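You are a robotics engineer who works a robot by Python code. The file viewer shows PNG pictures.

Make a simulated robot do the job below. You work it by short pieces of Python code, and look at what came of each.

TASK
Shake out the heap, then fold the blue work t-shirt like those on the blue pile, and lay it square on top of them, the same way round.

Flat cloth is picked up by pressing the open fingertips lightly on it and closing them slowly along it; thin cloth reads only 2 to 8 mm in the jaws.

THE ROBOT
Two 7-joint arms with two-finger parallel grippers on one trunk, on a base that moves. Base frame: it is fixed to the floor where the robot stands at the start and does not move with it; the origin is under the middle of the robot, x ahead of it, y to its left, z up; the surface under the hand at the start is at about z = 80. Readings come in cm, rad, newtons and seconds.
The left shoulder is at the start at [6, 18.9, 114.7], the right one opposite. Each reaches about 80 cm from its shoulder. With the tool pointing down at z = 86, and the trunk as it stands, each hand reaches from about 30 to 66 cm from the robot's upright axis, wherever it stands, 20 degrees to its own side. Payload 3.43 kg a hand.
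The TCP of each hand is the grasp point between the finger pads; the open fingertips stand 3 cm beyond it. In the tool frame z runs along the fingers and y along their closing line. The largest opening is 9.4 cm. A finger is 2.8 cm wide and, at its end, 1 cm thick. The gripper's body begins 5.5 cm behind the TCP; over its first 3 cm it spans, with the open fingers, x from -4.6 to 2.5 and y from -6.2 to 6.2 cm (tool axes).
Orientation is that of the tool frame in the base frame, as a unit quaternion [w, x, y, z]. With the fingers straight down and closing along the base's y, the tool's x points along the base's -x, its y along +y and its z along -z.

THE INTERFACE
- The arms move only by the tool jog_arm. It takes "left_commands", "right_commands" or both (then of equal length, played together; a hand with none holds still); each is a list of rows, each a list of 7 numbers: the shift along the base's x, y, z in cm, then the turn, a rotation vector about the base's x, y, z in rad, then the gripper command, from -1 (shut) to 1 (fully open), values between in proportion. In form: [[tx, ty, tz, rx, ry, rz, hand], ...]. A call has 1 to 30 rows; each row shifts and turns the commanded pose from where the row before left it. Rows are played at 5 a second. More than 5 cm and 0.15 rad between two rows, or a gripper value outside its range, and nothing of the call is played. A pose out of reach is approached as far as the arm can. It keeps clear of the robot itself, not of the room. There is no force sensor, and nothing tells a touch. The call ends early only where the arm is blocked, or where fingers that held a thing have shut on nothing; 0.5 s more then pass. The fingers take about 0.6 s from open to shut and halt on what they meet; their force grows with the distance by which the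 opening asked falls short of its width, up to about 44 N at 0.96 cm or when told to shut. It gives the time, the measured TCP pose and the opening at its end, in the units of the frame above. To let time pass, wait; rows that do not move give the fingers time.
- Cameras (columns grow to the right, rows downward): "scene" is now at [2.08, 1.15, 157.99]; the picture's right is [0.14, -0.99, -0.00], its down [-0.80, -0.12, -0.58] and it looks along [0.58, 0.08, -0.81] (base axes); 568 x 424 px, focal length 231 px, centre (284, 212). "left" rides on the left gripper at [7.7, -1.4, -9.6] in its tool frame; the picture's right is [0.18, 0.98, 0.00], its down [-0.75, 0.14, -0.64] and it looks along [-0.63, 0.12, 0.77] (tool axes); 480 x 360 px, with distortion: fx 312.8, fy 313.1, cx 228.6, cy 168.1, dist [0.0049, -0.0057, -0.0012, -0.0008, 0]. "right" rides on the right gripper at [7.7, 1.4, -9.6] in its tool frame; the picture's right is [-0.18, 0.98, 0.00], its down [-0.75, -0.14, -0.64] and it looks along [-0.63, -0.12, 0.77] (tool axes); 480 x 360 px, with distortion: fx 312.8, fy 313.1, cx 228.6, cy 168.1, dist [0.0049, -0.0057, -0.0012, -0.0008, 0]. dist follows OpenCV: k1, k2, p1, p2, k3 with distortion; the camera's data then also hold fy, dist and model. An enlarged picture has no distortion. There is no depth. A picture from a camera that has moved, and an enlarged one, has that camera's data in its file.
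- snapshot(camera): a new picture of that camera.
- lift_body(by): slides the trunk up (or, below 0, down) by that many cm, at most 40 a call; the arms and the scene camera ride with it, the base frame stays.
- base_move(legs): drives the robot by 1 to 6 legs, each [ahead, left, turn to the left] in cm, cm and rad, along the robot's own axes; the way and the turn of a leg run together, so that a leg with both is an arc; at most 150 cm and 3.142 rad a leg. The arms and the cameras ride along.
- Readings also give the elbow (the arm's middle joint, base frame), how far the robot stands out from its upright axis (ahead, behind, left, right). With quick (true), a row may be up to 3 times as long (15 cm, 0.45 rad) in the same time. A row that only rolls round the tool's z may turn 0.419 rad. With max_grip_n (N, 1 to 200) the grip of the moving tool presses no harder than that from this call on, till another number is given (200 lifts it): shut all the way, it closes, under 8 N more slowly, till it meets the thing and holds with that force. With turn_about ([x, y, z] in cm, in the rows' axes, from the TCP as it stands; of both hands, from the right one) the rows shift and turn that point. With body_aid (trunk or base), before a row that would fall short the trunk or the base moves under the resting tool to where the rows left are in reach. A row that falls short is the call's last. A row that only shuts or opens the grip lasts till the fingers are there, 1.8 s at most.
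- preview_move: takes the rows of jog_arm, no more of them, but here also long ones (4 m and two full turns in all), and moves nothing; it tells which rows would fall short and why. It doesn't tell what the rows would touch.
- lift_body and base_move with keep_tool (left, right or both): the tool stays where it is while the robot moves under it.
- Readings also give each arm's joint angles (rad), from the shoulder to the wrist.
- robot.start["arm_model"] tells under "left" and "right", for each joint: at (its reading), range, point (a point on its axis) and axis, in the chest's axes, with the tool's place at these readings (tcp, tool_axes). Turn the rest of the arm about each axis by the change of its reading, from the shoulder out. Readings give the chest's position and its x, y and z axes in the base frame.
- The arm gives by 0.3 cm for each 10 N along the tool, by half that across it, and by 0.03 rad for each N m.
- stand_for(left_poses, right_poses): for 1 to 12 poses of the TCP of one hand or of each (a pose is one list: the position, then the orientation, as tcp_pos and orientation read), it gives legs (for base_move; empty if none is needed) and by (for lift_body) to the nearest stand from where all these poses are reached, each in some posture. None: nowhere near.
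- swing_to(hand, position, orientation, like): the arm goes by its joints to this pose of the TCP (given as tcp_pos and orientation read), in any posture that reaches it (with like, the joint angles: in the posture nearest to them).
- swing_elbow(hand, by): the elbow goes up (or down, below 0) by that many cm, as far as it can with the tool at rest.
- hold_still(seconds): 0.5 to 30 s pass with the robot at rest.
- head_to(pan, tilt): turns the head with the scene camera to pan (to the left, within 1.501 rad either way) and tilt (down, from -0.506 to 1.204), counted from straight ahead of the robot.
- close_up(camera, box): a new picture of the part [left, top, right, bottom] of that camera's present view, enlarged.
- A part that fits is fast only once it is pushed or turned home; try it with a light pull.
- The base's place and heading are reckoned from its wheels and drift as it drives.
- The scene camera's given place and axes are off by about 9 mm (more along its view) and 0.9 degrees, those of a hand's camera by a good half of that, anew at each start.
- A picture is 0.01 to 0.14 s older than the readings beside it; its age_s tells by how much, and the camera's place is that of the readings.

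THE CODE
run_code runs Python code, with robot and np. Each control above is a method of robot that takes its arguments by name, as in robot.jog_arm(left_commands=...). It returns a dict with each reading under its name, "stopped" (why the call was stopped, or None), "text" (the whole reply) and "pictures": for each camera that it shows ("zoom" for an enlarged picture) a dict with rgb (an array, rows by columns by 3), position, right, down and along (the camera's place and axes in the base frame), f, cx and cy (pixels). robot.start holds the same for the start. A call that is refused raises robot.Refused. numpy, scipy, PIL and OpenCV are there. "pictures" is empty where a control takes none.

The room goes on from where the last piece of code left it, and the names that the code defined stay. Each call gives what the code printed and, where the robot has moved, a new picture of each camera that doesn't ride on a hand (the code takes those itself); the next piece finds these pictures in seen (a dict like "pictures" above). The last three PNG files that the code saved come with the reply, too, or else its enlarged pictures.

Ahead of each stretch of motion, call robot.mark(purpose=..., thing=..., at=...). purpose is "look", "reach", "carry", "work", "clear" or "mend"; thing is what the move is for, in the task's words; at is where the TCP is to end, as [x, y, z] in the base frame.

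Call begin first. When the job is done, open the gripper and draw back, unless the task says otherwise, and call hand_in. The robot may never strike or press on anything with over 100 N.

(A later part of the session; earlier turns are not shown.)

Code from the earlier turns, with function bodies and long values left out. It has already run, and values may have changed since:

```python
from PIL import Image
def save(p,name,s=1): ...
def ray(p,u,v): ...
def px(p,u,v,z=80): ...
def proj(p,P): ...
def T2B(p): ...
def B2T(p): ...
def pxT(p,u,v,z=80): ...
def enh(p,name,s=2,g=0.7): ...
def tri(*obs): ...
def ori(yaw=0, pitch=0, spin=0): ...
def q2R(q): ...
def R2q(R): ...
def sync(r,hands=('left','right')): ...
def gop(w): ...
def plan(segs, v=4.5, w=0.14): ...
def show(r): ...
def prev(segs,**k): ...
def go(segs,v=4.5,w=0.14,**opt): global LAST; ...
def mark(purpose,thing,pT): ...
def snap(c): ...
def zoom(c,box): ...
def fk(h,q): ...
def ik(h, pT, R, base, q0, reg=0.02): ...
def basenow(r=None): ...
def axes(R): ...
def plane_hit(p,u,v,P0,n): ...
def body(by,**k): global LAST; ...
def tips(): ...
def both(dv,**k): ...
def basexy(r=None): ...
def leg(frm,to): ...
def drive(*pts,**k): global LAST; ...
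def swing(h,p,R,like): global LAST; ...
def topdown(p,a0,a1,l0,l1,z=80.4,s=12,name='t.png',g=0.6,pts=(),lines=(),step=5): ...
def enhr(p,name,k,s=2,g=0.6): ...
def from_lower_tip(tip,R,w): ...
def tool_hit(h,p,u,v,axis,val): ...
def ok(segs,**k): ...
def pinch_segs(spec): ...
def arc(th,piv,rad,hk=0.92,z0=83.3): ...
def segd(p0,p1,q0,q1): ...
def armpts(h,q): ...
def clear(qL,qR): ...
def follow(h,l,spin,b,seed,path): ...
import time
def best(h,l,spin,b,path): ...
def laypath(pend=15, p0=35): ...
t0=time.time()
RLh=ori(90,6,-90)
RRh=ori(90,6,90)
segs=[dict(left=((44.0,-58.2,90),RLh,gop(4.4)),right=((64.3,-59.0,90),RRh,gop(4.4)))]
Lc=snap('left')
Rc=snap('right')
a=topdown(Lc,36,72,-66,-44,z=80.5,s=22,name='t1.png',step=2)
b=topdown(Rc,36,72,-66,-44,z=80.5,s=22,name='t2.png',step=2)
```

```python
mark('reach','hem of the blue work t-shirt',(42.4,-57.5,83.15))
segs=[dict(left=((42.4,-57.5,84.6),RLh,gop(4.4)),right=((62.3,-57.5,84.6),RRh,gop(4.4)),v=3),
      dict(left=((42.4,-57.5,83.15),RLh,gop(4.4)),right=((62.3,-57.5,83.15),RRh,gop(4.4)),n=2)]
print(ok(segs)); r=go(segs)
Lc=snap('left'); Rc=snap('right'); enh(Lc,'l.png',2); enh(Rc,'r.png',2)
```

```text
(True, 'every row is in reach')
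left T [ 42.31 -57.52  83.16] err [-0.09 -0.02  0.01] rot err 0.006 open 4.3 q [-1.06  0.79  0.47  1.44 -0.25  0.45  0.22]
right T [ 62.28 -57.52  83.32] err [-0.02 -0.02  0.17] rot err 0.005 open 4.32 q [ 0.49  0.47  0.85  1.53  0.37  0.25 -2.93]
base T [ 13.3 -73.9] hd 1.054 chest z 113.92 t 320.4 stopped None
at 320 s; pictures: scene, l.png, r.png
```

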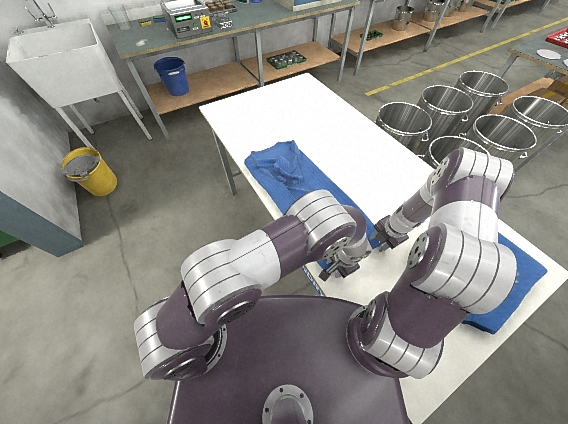

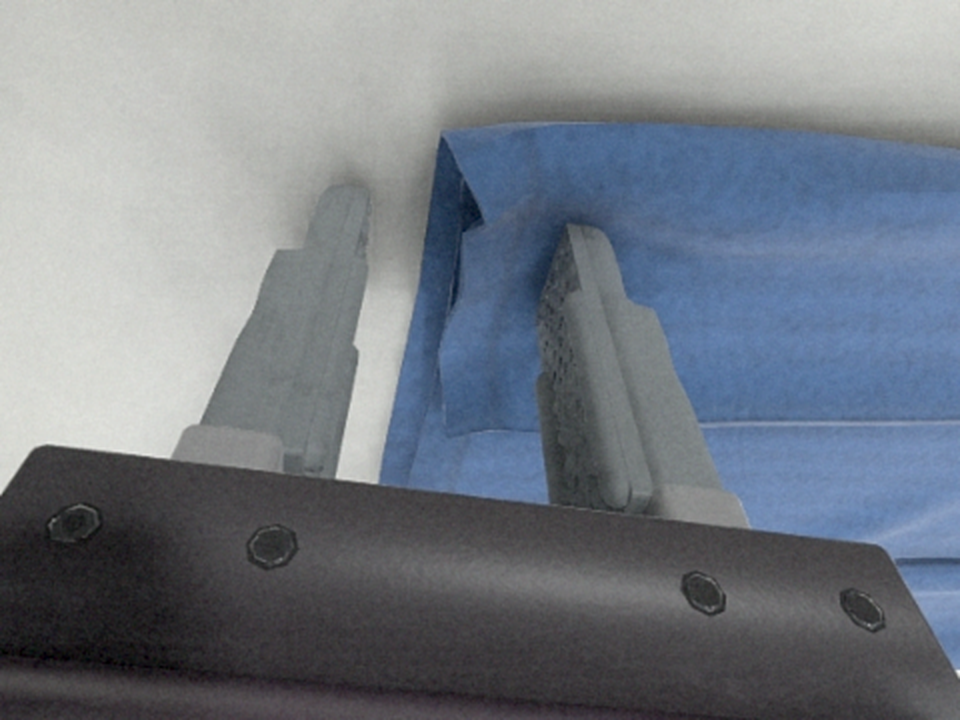

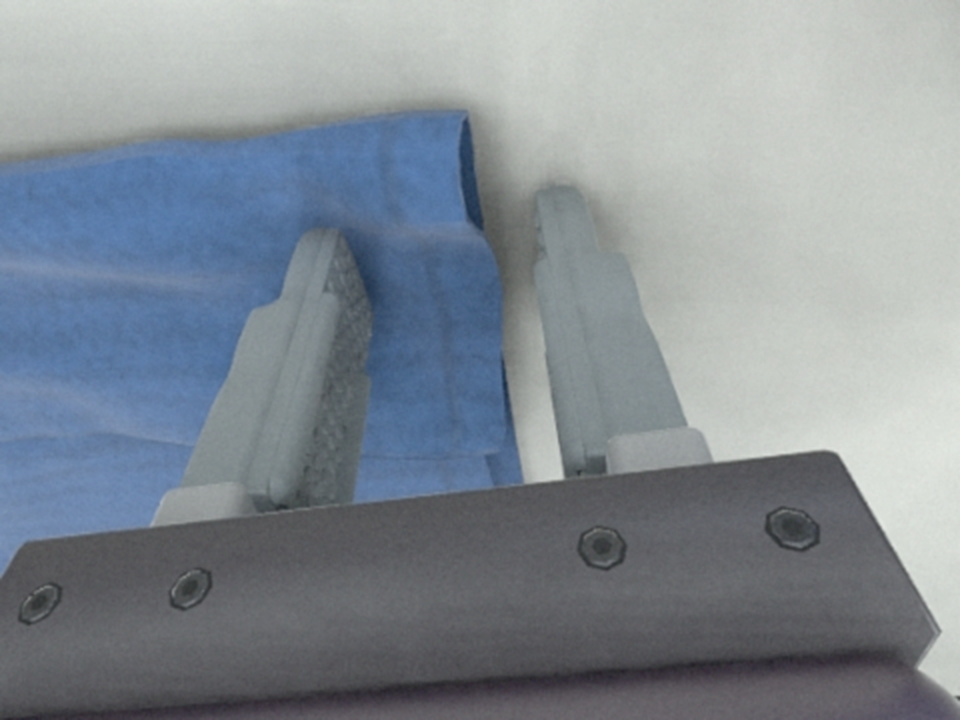

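```python
r=go([dict(left=((42.4,-57.5,82.93),RLh,gop(4.4)),n=1)])
zl=82.93 if (B2T(r['left_tcp_pos'])[2]-82.93)>0.08 else 82.8
print(zl)
segs=pinch_segs({'left':((42.4,-57.5,zl),RLh,4.4,(0,1,0)),'right':((62.3,-57.5,83.12),RRh,4.4,(0,1,0))})
r=go(segs)
Lc=snap('left'); Rc=snap('right'); enh(Lc,'l.png',2); enh(Rc,'r.png',2)
```

```text
left T [ 42.33 -57.54  83.15] err [-0.07 -0.04  0.22] rot err 0.005 open 4.27 q [-1.06  0.79  0.47  1.44 -0.25  0.45  0.22]
right T [ 62.28 -57.51  83.32] err [-0.02 -0.01  0.17] rot err 0.005 open 4.32 q [ 0.49  0.47  0.85  1.53  0.37  0.25 -2.93]
base T [ 13.3 -73.9] hd 1.054 chest z 113.92 t 320.8 stopped None
82.93
left T [ 42.41 -55.65  83.17] err [ 0.01 -0.15  0.24] rot err 0.006 open 0.48 q [-1.01  0.79  0.47  1.44 -0.25  0.44  0.18]
right T [ 62.32 -55.59  83.45] err [ 0.02 -0.09  0.33] rot err 0.006 open 0.72 q [ 0.44  0.51  0.8   1.51  0.32  0.26 -2.84]
base T [ 13.3 -73.9] hd 1.054 chest z 113.93 t 322.3 stopped None
at 322 s; pictures: scene, l.png, r.png
```

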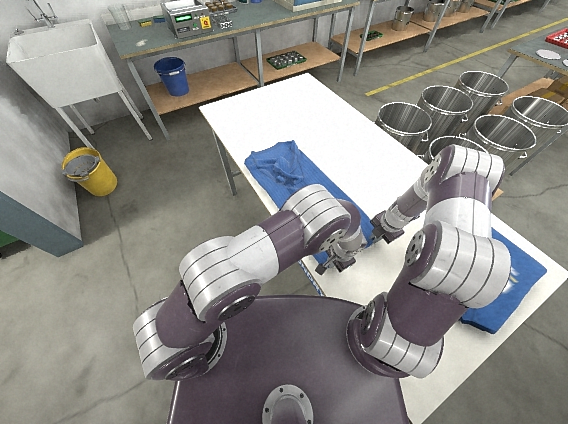

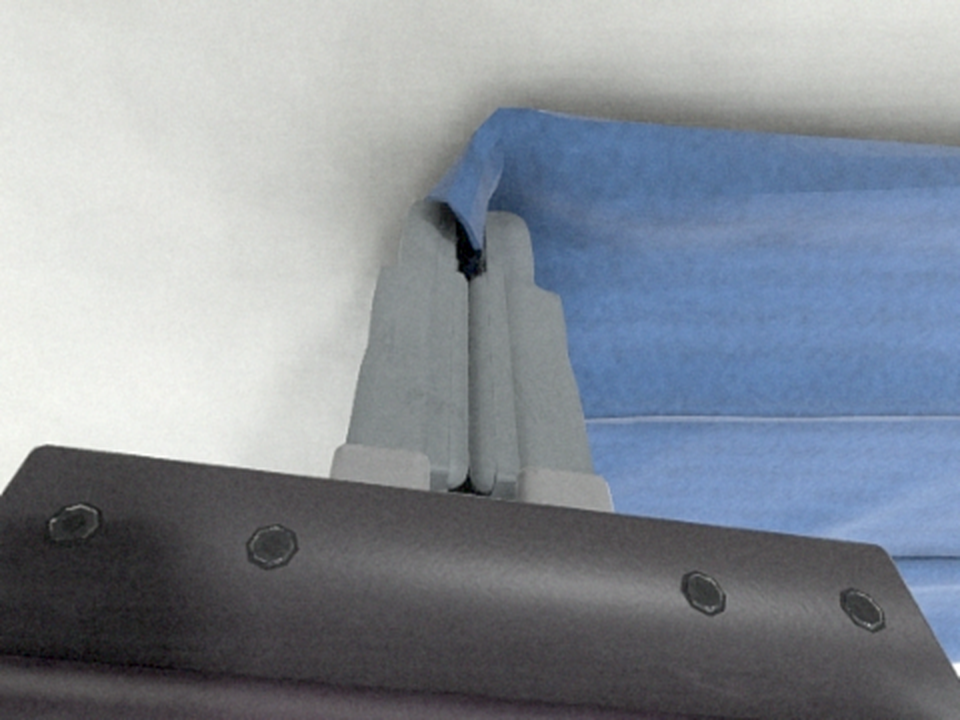

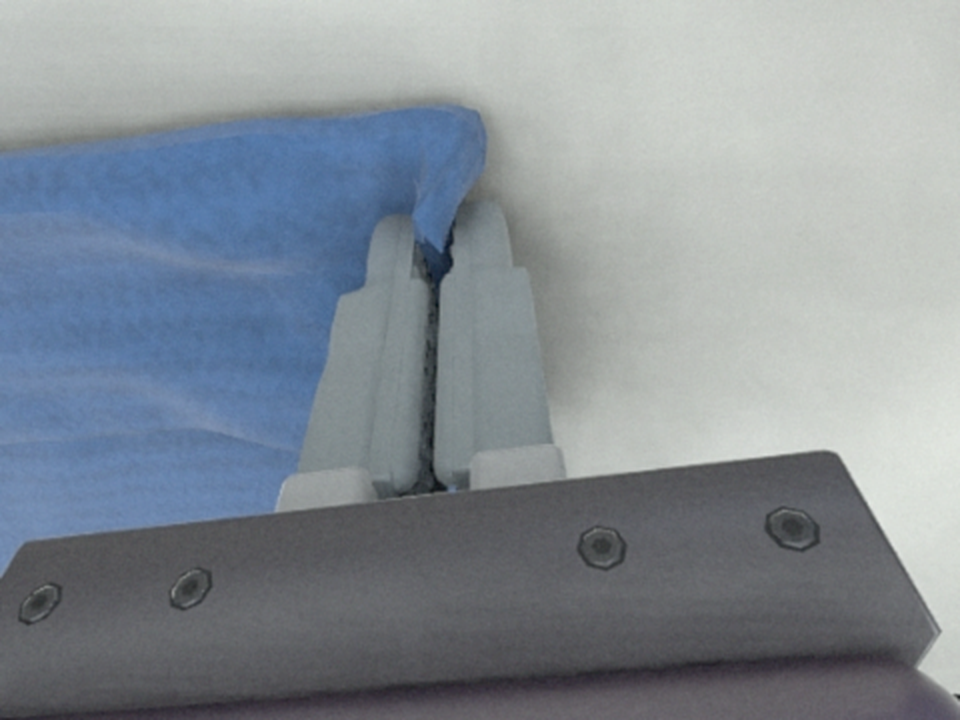

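```python
Zs=zoom('scene',[230,125,350,215]); topdown(Zs,30,75,-30,16,z=80.5,s=16,name='t.png')
mark('work','fold the blue work t-shirt in half',(42.4,-49.5,100.5))
R0L=ori(0,0,0); R0R=ori(180,0,0)
segs=[dict(left=((42.3,-55.0,87),RLh,-1),right=((62.4,-55.0,87),RRh,-1),n=2),
      dict(left=((42.3,-52.8,94),R0L,-1),right=((62.4,-52.8,94),R0R,-1),v=3.5),
      dict(left=((42.3,-49.8,100.5),R0L,-1),right=((62.4,-49.8,100.5),R0R,-1),v=3.5)]
print(ok(segs)); r=go(segs)
Lc=snap('left'); Rc=snap('right')
a=np.hstack([Lc['rgb'],Rc['rgb']]); enh({'rgb':a},'l.png',2)
S=snap('scene'); Z=zoom('scene',[230,130,430,280]); enh(Z,'z.png',2)
```

```text
(True, 'every row is in reach')
left T [ 42.21 -49.79 100.37] err [-0.09  0.01 -0.13] rot err 0.005 open 0.46 q [-0.83  0.47  0.3   1.54 -0.    0.81 -0.22]
right T [ 62.36 -49.71 100.47] err [-0.04  0.09 -0.03] rot err 0.003 open 0.5 q [ 0.28  0.32  0.49  1.52  0.    0.8  -2.37]
base T [ 13.3 -73.9] hd 1.054 chest z 113.91 t 325.0 stopped None
at 325 s; pictures: scene, t.png, l.png, z.png
```

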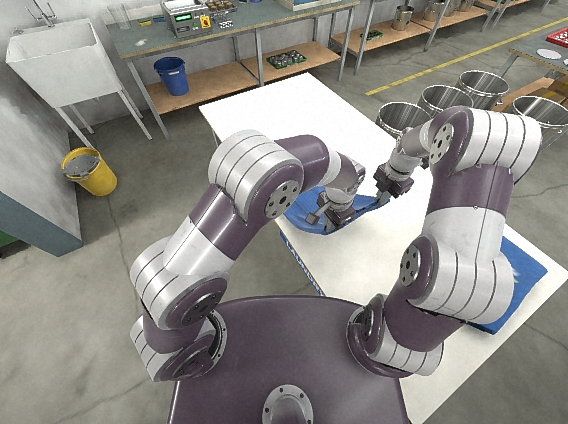

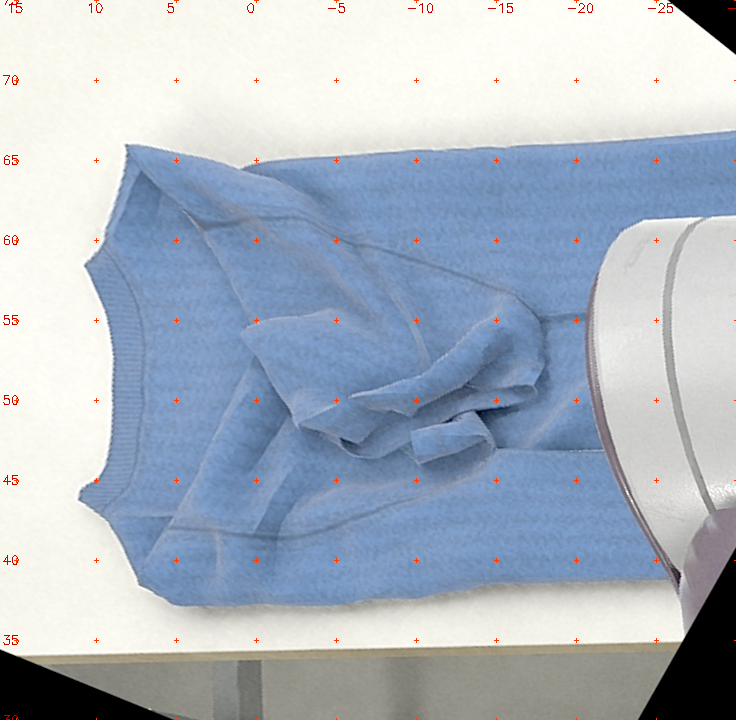

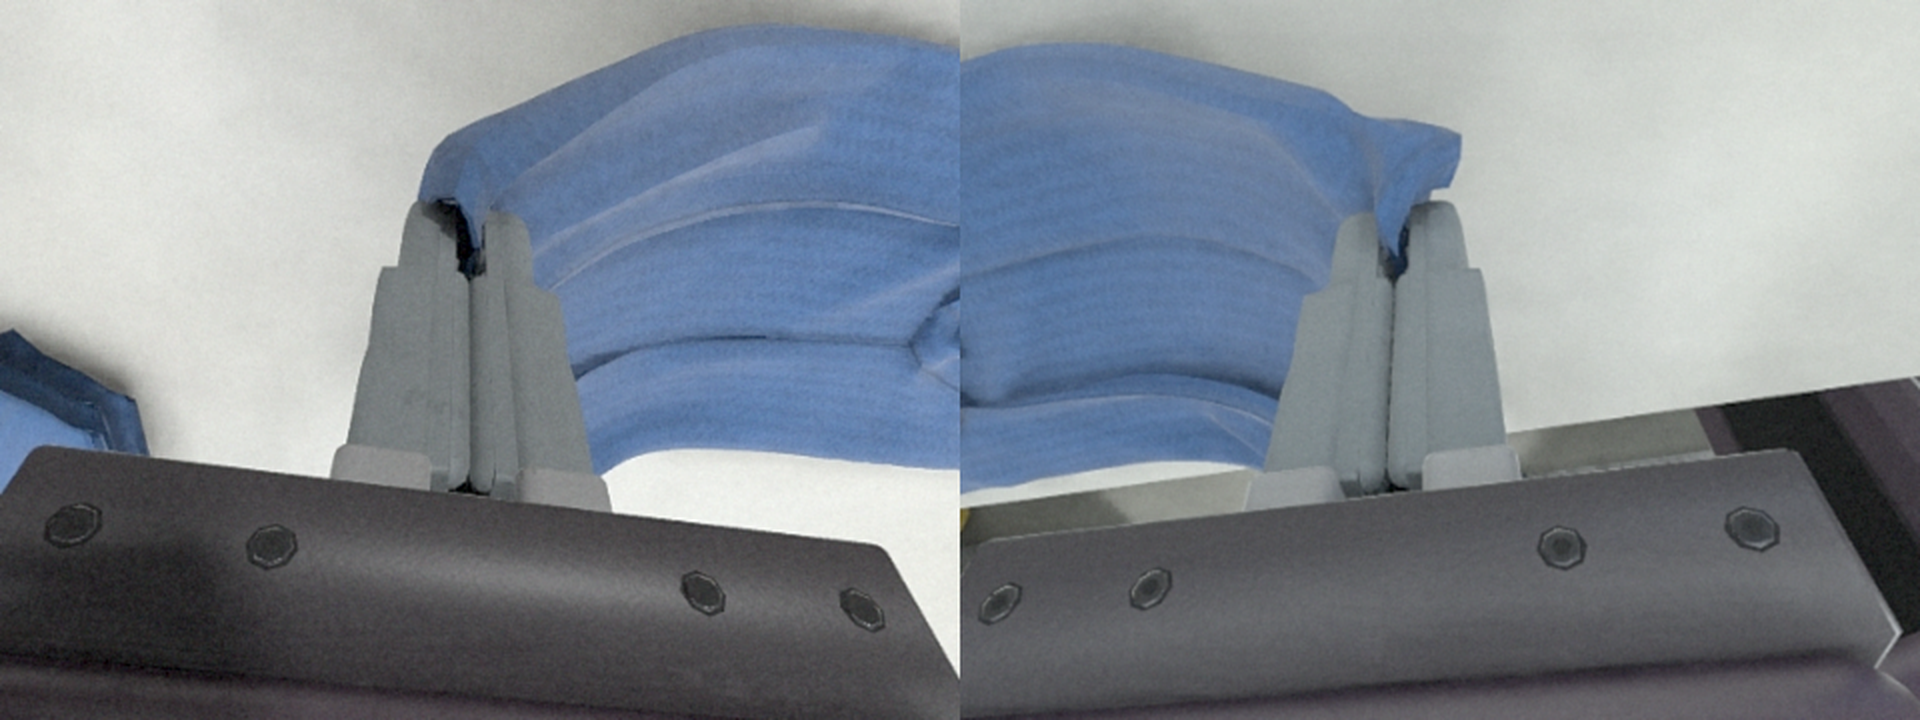

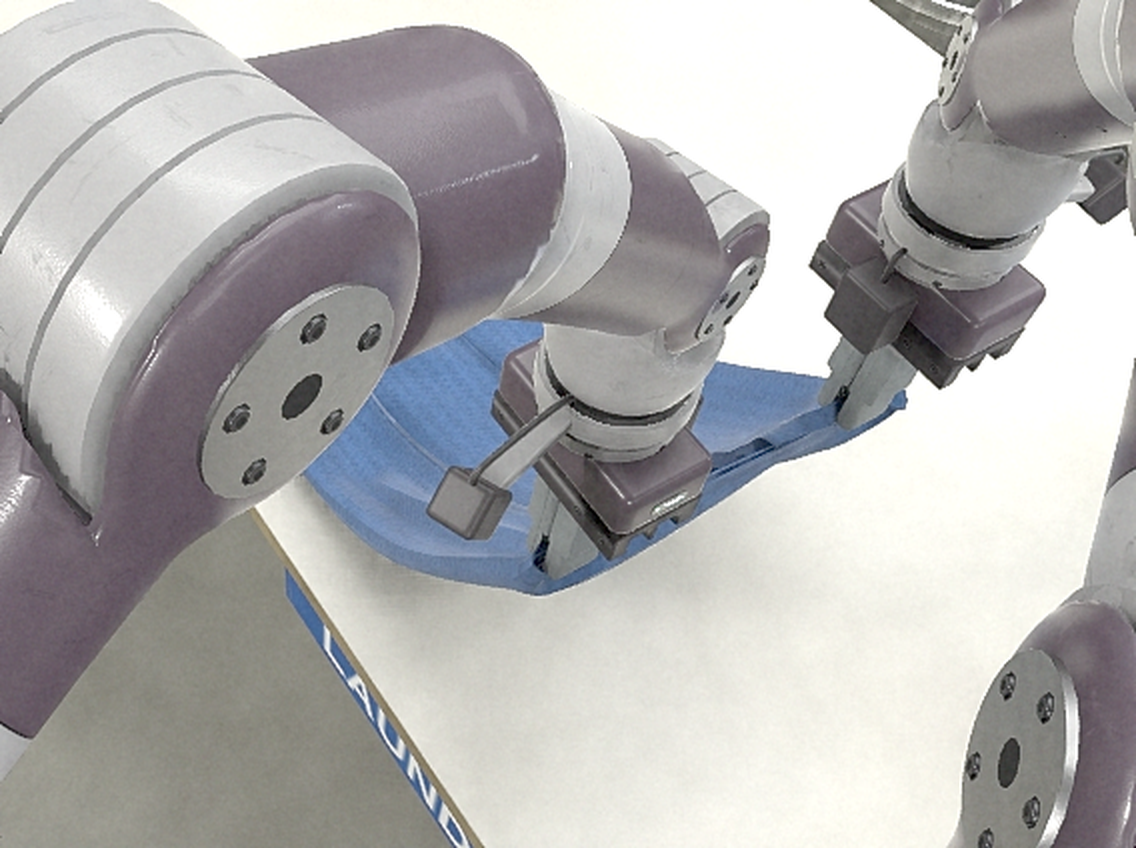

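```python
print('underarm',pxT(Lc,912/2,345/2,80.8))
mark('work','fold the blue work t-shirt in half',(42.0,-13.5,100.5))
b=basexy()
r=drive((b[0]-0.3,b[1]+36,np.degrees(b[2])))
Lc=snap('left'); Rc=snap('right')
enh(Lc,'l.png',2); enh(Rc,'r.png',2)
Z=zoom('scene',[230,160,430,310]); enh(Z,'z.png',2)
```

```text
underarm [ 54.40729491 -18.84220634  80.8       ]
left T [ 41.78 -12.52 100.39] err [0. 0. 0.] rot err 0.000 open 0.46 q [-0.83  0.48  0.3   1.54  0.    0.82 -0.22]
right T [ 61.95 -12.37 100.48] err [0. 0. 0.] rot err 0.000 open 0.5 q [ 0.28  0.32  0.49  1.52  0.    0.8  -2.38]
base T [ 13.3 -36.9] hd 1.059 chest z 113.91 t 328.2 stopped None
stands out [50.0, 25.0, 28.0, 41.0]
at 328 s; pictures: scene, l.png, r.png, z.png
```

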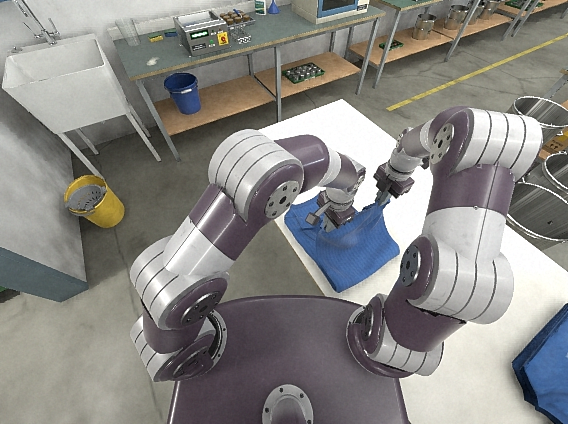

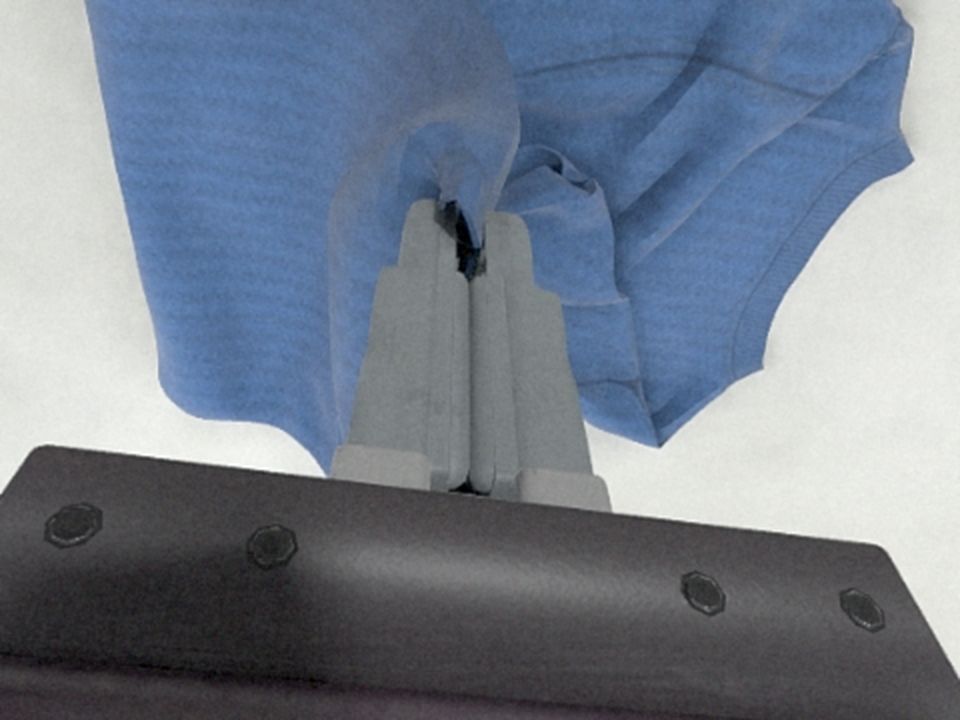

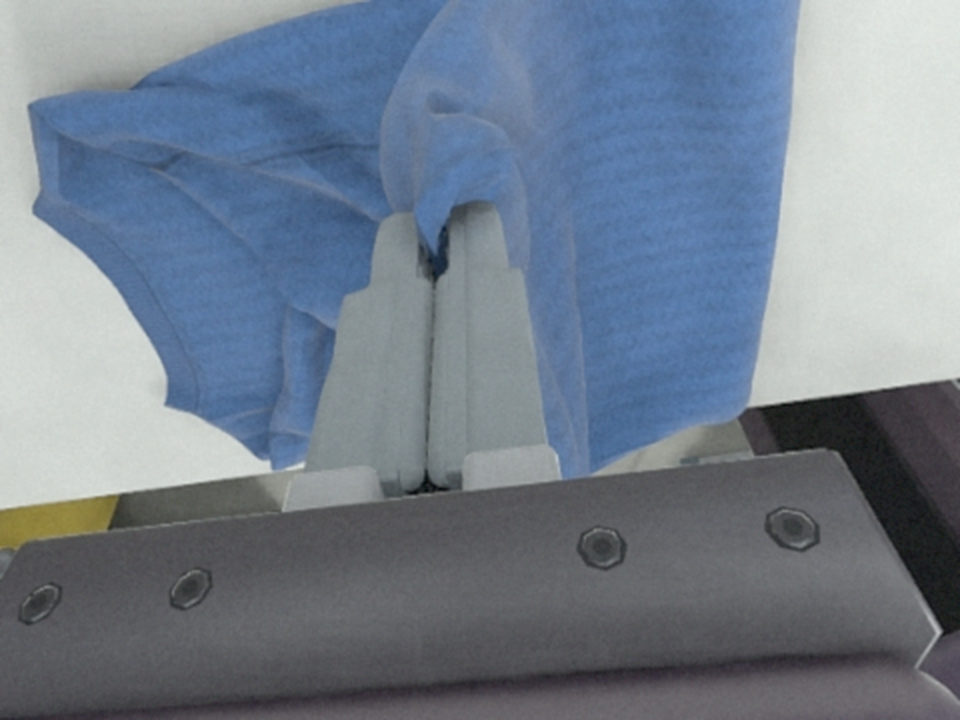

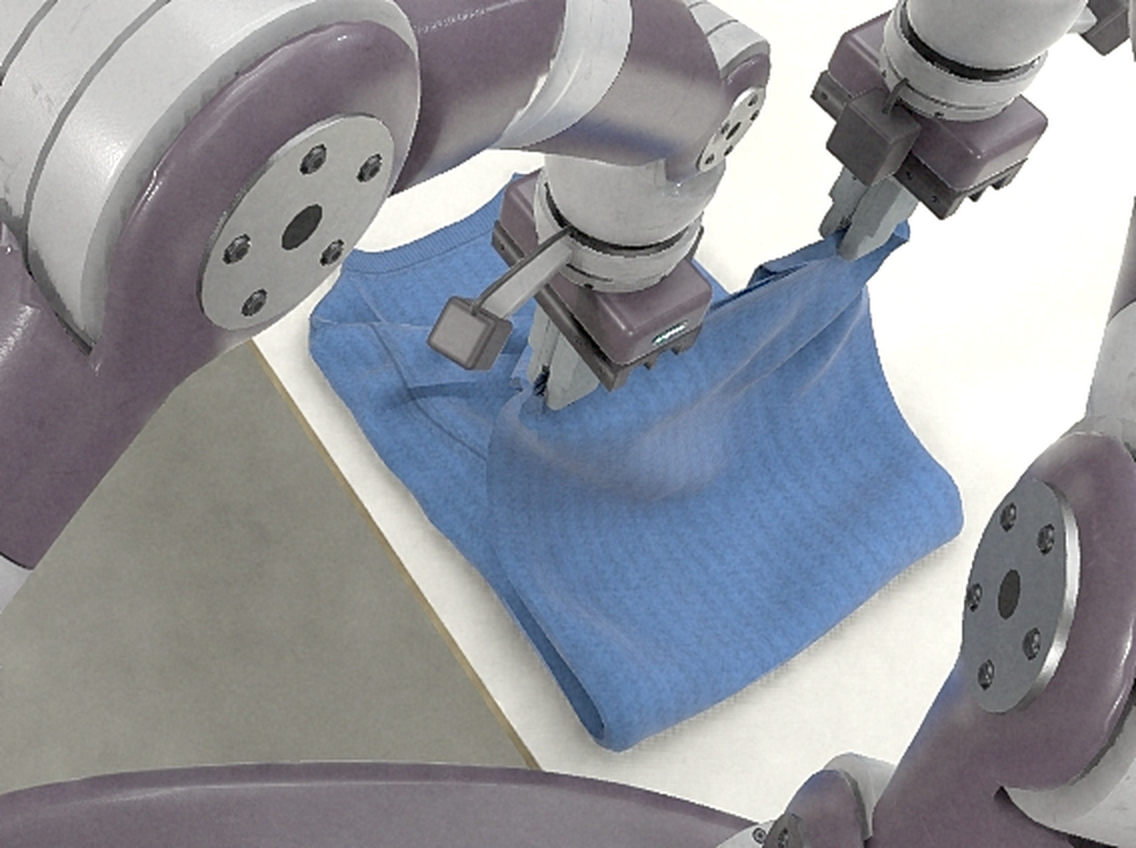

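```python
print('far corner',tri((Lc,658/2,446/2),(Rc,29/2,104/2)))
print('far collar',tri((Lc,763/2,368/2),(Rc,33/2,211/2)))
print('near collar',tri((Lc,913/2,160/2),(Rc,165/2,403/2)))
print('near corner',tri((Lc,912/2,30/2),(Rc,272/2,468/2)))
for nm,(u,v) in dict(nearcorner=(912,30),ncollarbase=(900,125),ncollar=(913,160),fold1=(88,0),fold2=(160,385),fc=(658,446)).items():
    print('L',nm,[pxT(Lc,u/2,v/2,z).round(1).tolist() for z in (80.2,81.2)])
for nm,(u,v) in dict(corner=(29,104),collarbase=(40,190),collar=(33,211),fold1=(800,0),fold2=(748,410),side=(140,85),side2=(370,0)).items():
    print('R',nm,[pxT(Rc,u/2,v/2,z).round(1).tolist() for z in (80.2,81.2)])
for nm,(u,v) in dict(foldnear=(610,750),foldfar=(962,525),nearside=(430,520),nearside2=(312,355),edge=(400,565)).items():
    print('S',nm,[pxT(Z,u/2,v/2,z).round(1).tolist() for z in (80.2,81.2)])
a=topdown(Lc,32,72,-36,14,z=80.5,s=14,name='t1.png'); b=topdown(Rc,32,72,-36,14,z=80.5,s=14,name='t2.png')
Image.fromarray(np.hstack([a,b])).save('t.png')
import os; os.remove('t1.png'); os.remove('t2.png')
```

```text
far corner (array([63.5,  5.5, 83.2]), array([0.45, 0.45]))
far collar (array([57.8, 10.9, 80.5]), array([0.31, 0.31]))
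near collar (array([43.1, 11. , 80.6]), array([0.22, 0.22]))
near corner (array([37.4,  5.3, 82.6]), array([0.02, 0.02]))
L nearcorner [[37.7, 7.0, 80.2], [37.6, 6.3, 81.2]]
L ncollarbase [[41.7, 9.2, 80.2], [41.4, 8.5, 81.2]]
L ncollar [[43.1, 11.0, 80.2], [42.8, 10.2, 81.2]]
L fold1 [[43.4, -28.6, 80.2], [43.1, -28.1, 81.2]]
L fold2 [[66.9, -28.1, 80.2], [65.8, -27.7, 81.2]]
L fc [[66.5, 7.1, 80.2], [65.5, 6.4, 81.2]]
R corner [[62.8, 8.3, 80.2], [63.0, 7.6, 81.2]]
R collarbase [[58.6, 10.5, 80.2], [59.0, 9.7, 81.2]]
R collar [[57.6, 11.6, 80.2], [58.0, 10.7, 81.2]]
R fold1 [[60.9, -27.2, 80.2], [61.2, -26.7, 81.2]]
R fold2 [[34.8, -27.9, 80.2], [36.0, -27.4, 81.2]]
R side [[62.7, 2.6, 80.2], [62.9, 2.1, 81.2]]
R side2 [[64.2, -8.9, 80.2], [64.4, -9.1, 81.2]]
S foldnear [[39.2, -26.4, 80.2], [38.9, -26.5, 81.2]]
S foldfar [[67.0, -26.0, 80.2], [66.3, -26.1, 81.2]]
S nearside [[37.8, -9.2, 80.2], [37.5, -9.6, 81.2]]
S nearside2 [[37.2, 5.1, 80.2], [36.9, 4.5, 81.2]]
S edge [[34.5, -10.9, 80.2], [34.3, -11.2, 81.2]]
at 328 s; pictures: t.png
```

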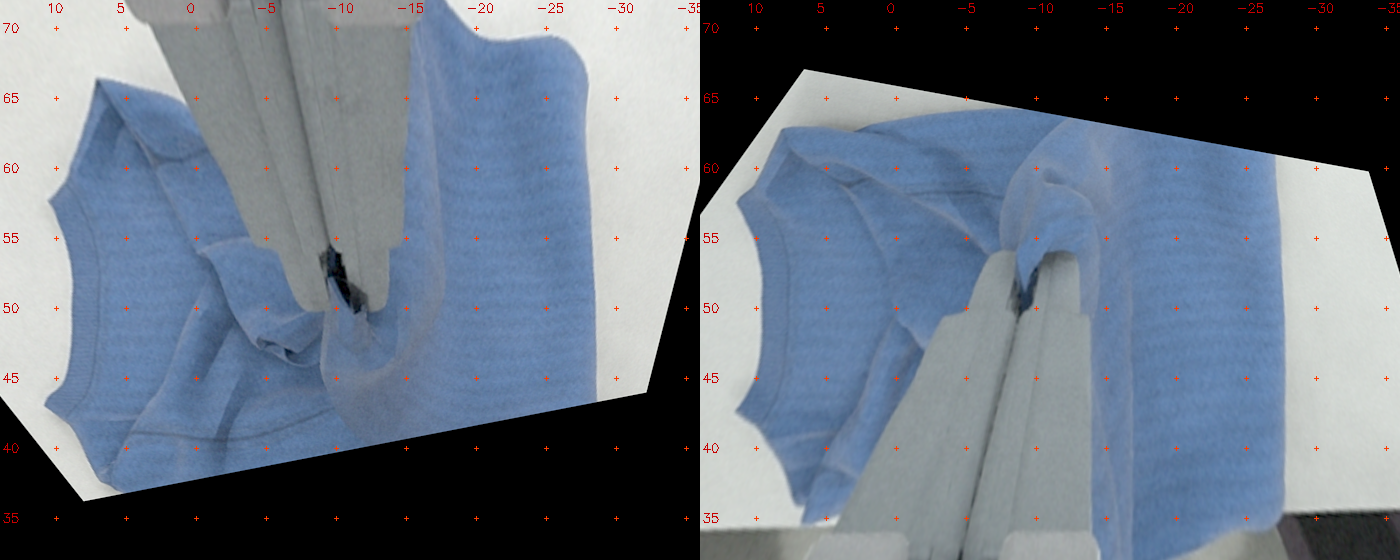

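```python
def RL_(y,p): return ori(90+y,p,-90)
def RR_(y,p): return ori(90-y,p,90)
mark('work','fold the blue work t-shirt in half',(40.4,3.0,86.3))
pts=[(-6.5,97.5,41.2,0,0),(-1.0,92.5,40.7,4,-2),(1.8,88.5,40.4,9,-5),(3.0,86.3,40.4,13,-7)]
segs=[dict(left=((a,l,z),RL_(y,p),-1),right=((a+20.1,l,z),RR_(y,p),-1),v=3) for l,z,a,y,p in pts]
print(ok(segs))
test=segs+[dict(left=((39.5,6.6,83.2),RL_(20,-8),gop(6)),right=((61.4,6.6,83.2),RR_(20,-8),gop(6)))]
print(ok(test))
if ok(segs)[0]:
    r=go(segs)
Lc=snap('left'); Rc=snap('right')
enh(Lc,'l.png',2); enh(Rc,'r.png',2)
Z=zoom('scene',[230,140,430,290]); enh(Z,'z.png',2)
```

```text
(False, 'right hand would fall short: row 9 (row 9: joint 6 at its end (1 is at the shoulder); short by 0.9 cm and 0.035 rad; no clear posture reaches the last pose from')
(False, 'right hand would fall short: row 9, 10, 11 (row 9: joint 6 at its end (1 is at the shoulder); short by 0.9 cm and 0.035 rad; no clear posture reaches the last p')
at 328 s; pictures: scene, l.png, r.png, z.png
```

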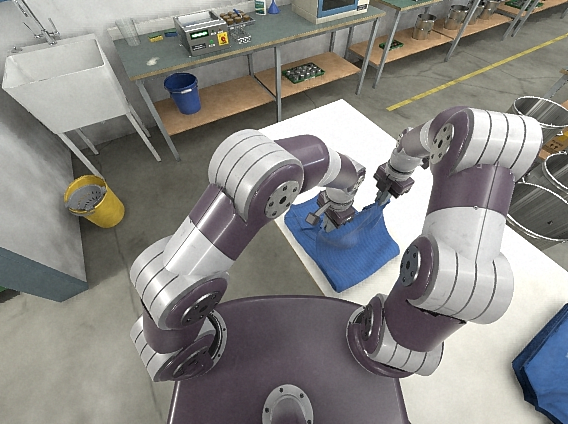

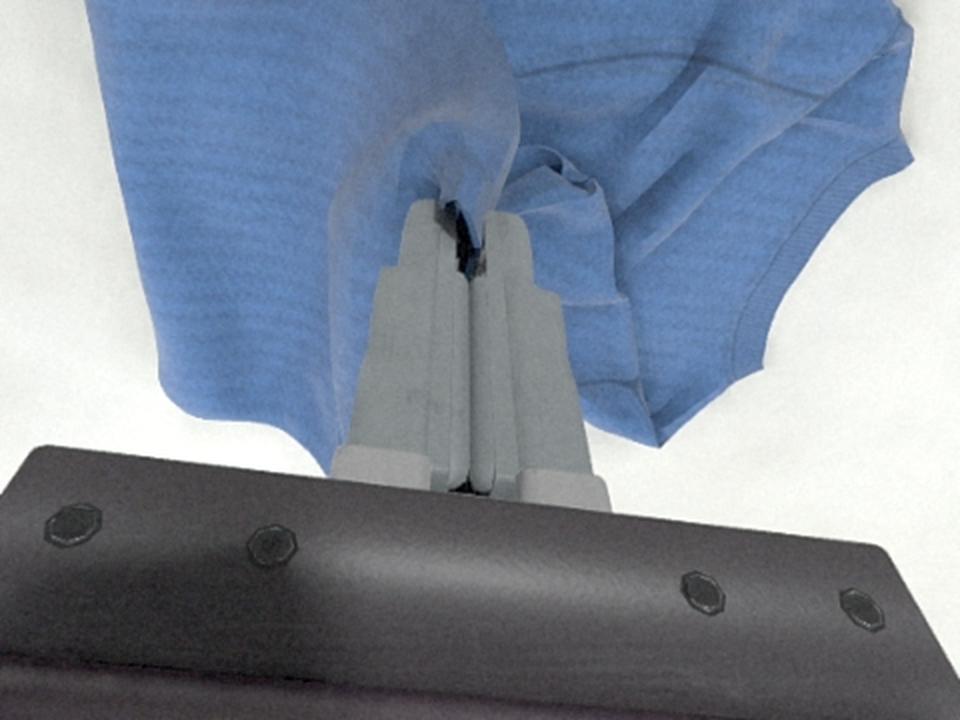

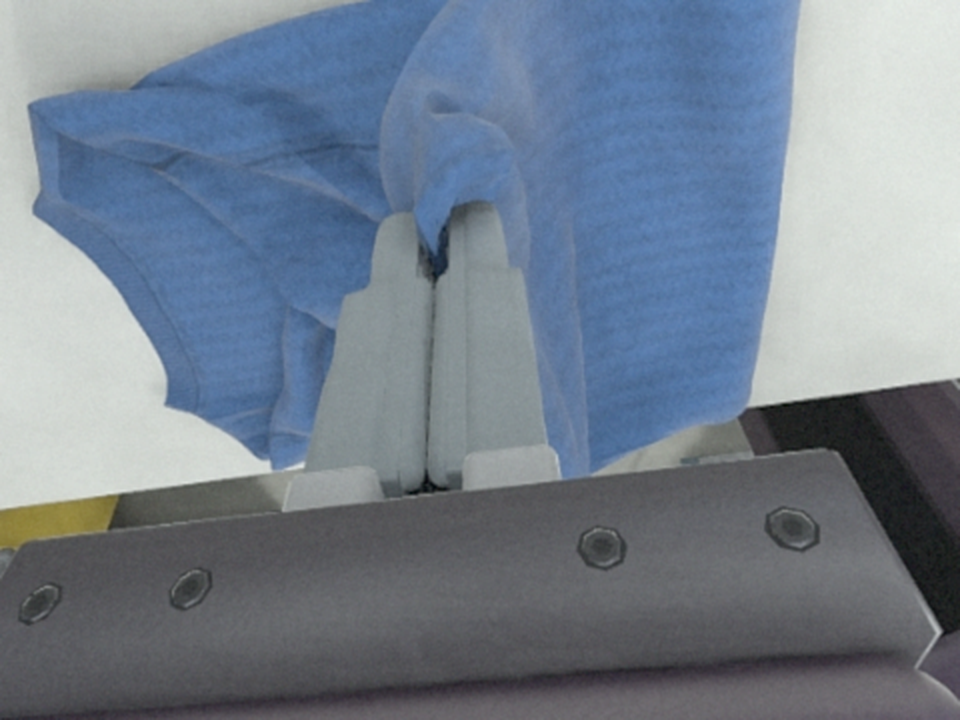

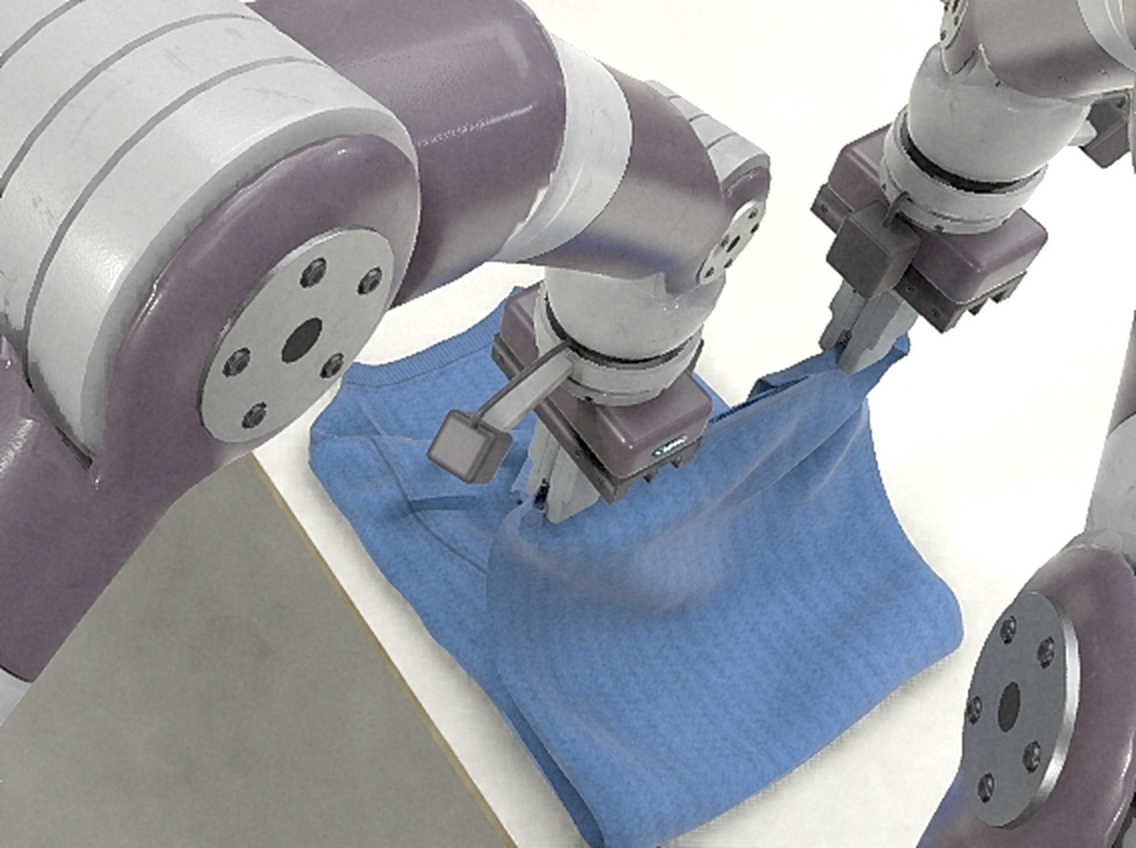

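```python
b=basexy()
r=drive((b[0]+0.5,b[1]+9,np.degrees(b[2])+2),keep_tool='both'); sync(r)
print(ok(segs)); print(ok(test))
if ok(test)[0]:
    r=go(segs)
Lc=snap('left'); Rc=snap('right')
enh(Lc,'l.png',2); enh(Rc,'r.png',2)
Z=zoom('scene',[250,160,450,310]); enh(Z,'z.png',2)
```

```text
left T [ 41.8  -12.42 100.41] err [0.02 0.1  0.02] rot err 0.004 open 0.46 q [-1.06  0.44  0.32  1.59  0.    0.79 -0.04]
right T [ 61.96 -12.27 100.51] err [0.01 0.1  0.03] rot err 0.000 open 0.5 q [ 0.51  0.11  0.57  1.77  0.    0.69 -2.56]
base T [ 13.9 -27.9] hd 1.093 chest z 113.91 t 331.4 stopped None
stands out [41.0, 25.0, 28.0, 46.0]
(True, 'every row is in reach')
(True, 'every row is in reach')
left T [40.42  3.06 86.28] err [ 0.02  0.06 -0.02] rot err 0.005 open 0.46 q [-0.65  0.78  0.41  1.4   0.21  0.59 -0.4 ]
right T [60.57  3.03 86.34] err [0.07 0.03 0.04] rot err 0.006 open 0.53 q [ 0.17  0.77  0.51  1.23 -0.08  0.74 -1.94]
base T [ 13.9 -27.9] hd 1.093 chest z 113.91 t 334.2 stopped None
at 334 s; pictures: scene, l.png, r.png, z.png
```

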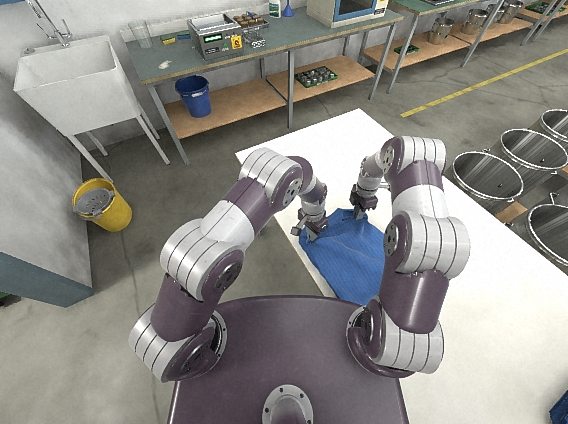

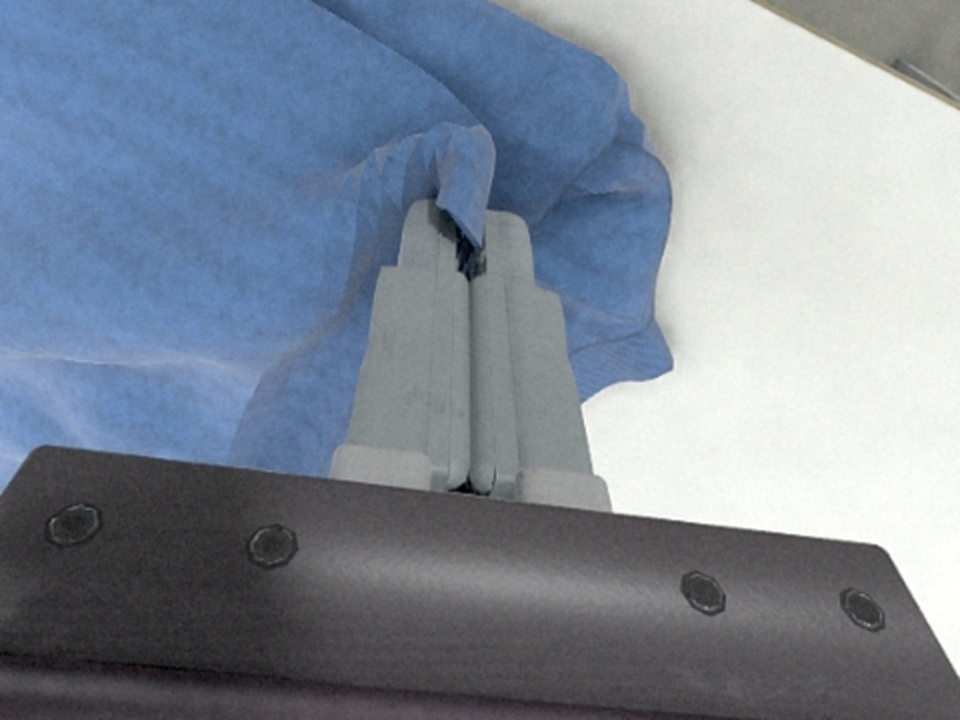

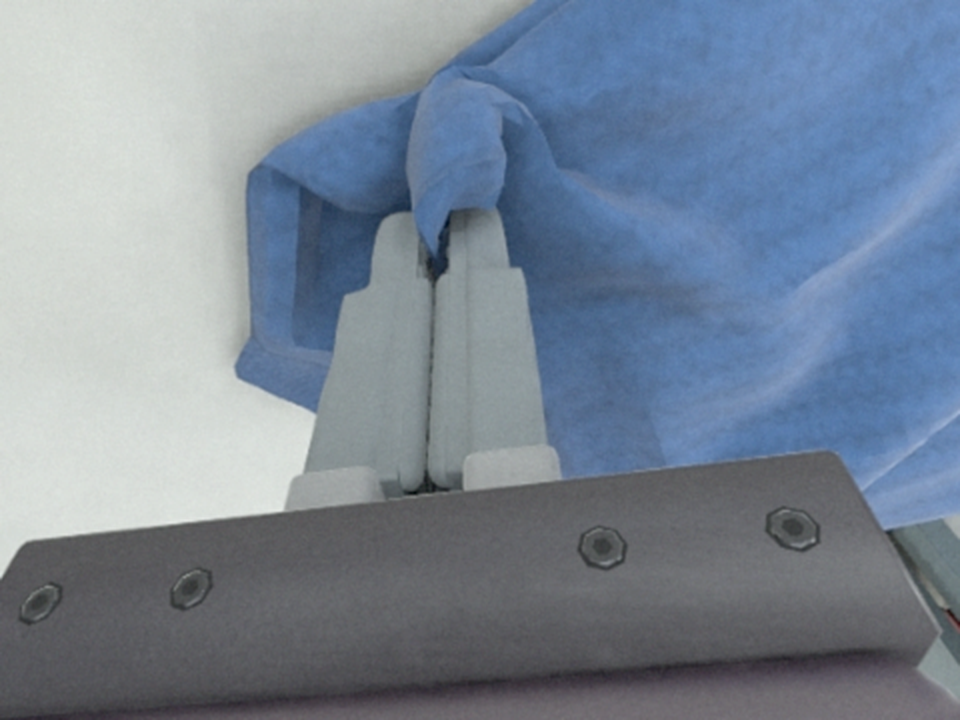

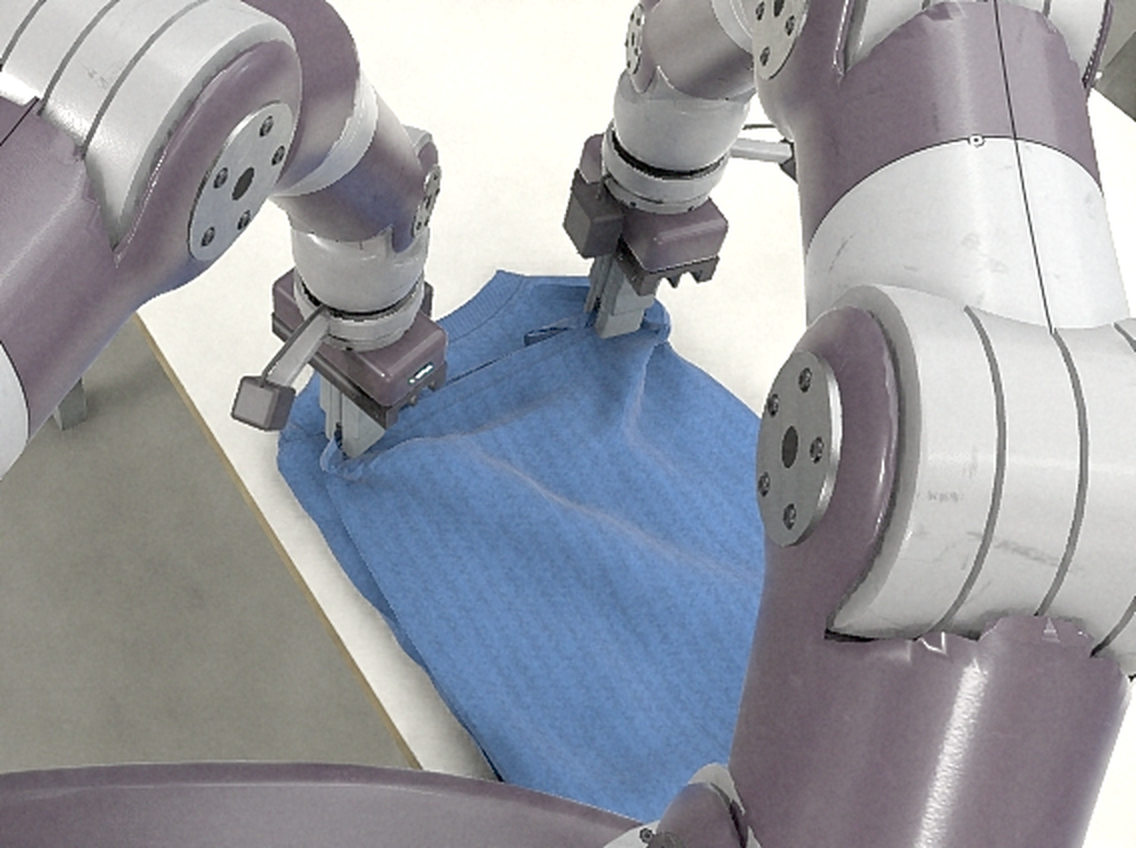

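```python
for nm,(u,v) in dict(collar=(673,368),cbase=(655,315),edge=(671,200),corner=(645,130),c2=(615,70),side=(490,2),hemside=(320,2),hemside2=(470,115),tedge=(755,2)).items():
    print('L',nm,[pxT(Lc,u/2,v/2,z).round(1).tolist() for z in (80.2,81.2,82.5)])
for nm,(u,v) in dict(collar=(236,372),cbase=(252,338),edge=(247,250),corner=(252,170),side=(415,92),side2=(535,2),hemside=(570,2)).items():
    print('R',nm,[pxT(Rc,u/2,v/2,z).round(1).tolist() for z in (80.2,81.2,82.5)])
Zs=zoom('scene',[270,180,450,315])
topdown(Zs,30,72,-32,16,z=81,s=15,name='t.png')
Z3=zoom('scene',[290,200,380,268]); enh(Z3,'z.png',2)
```

```text
L collar [[43.4, 11.1, 80.2], [42.7, 10.5, 81.2], [41.9, 9.7, 82.5]]
L cbase [[41.9, 9.4, 80.2], [41.3, 8.9, 81.2], [40.6, 8.2, 82.5]]
L edge [[38.5, 7.6, 80.2], [38.2, 7.2, 81.2], [37.7, 6.6, 82.5]]
L corner [[37.2, 5.9, 80.2], [37.0, 5.6, 81.2], [36.6, 5.2, 82.5]]
L c2 [[36.3, 4.5, 80.2], [36.1, 4.3, 81.2], [35.9, 4.0, 82.5]]
L side [[36.3, 1.1, 80.2], [36.1, 1.1, 81.2], [35.8, 1.1, 82.5]]
L hemside [[38.0, -2.5, 80.2], [37.7, -2.3, 81.2], [37.3, -2.0, 82.5]]
L hemside2 [[38.8, 1.8, 80.2], [38.5, 1.7, 81.2], [38.0, 1.7, 82.5]]
L tedge [[33.8, 6.4, 80.2], [33.8, 6.1, 81.2], [33.7, 5.6, 82.5]]
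R collar [[57.7, 11.5, 80.2], [58.3, 10.8, 81.2], [59.2, 10.0, 82.5]]
R cbase [[58.6, 10.2, 80.2], [59.2, 9.7, 81.2], [60.0, 8.9, 82.5]]
R edge [[61.3, 8.5, 80.2], [61.7, 8.1, 81.2], [62.2, 7.5, 82.5]]
R corner [[63.2, 7.1, 80.2], [63.5, 6.7, 81.2], [63.9, 6.2, 82.5]]
R side [[63.1, 2.4, 80.2], [63.4, 2.3, 81.2], [63.8, 2.2, 82.5]]
R side2 [[63.7, -1.0, 80.2], [64.0, -0.9, 81.2], [64.4, -0.7, 82.5]]
R hemside [[63.4, -1.8, 80.2], [63.7, -1.6, 81.2], [64.1, -1.4, 82.5]]
at 334 s; pictures: t.png, z.png
```

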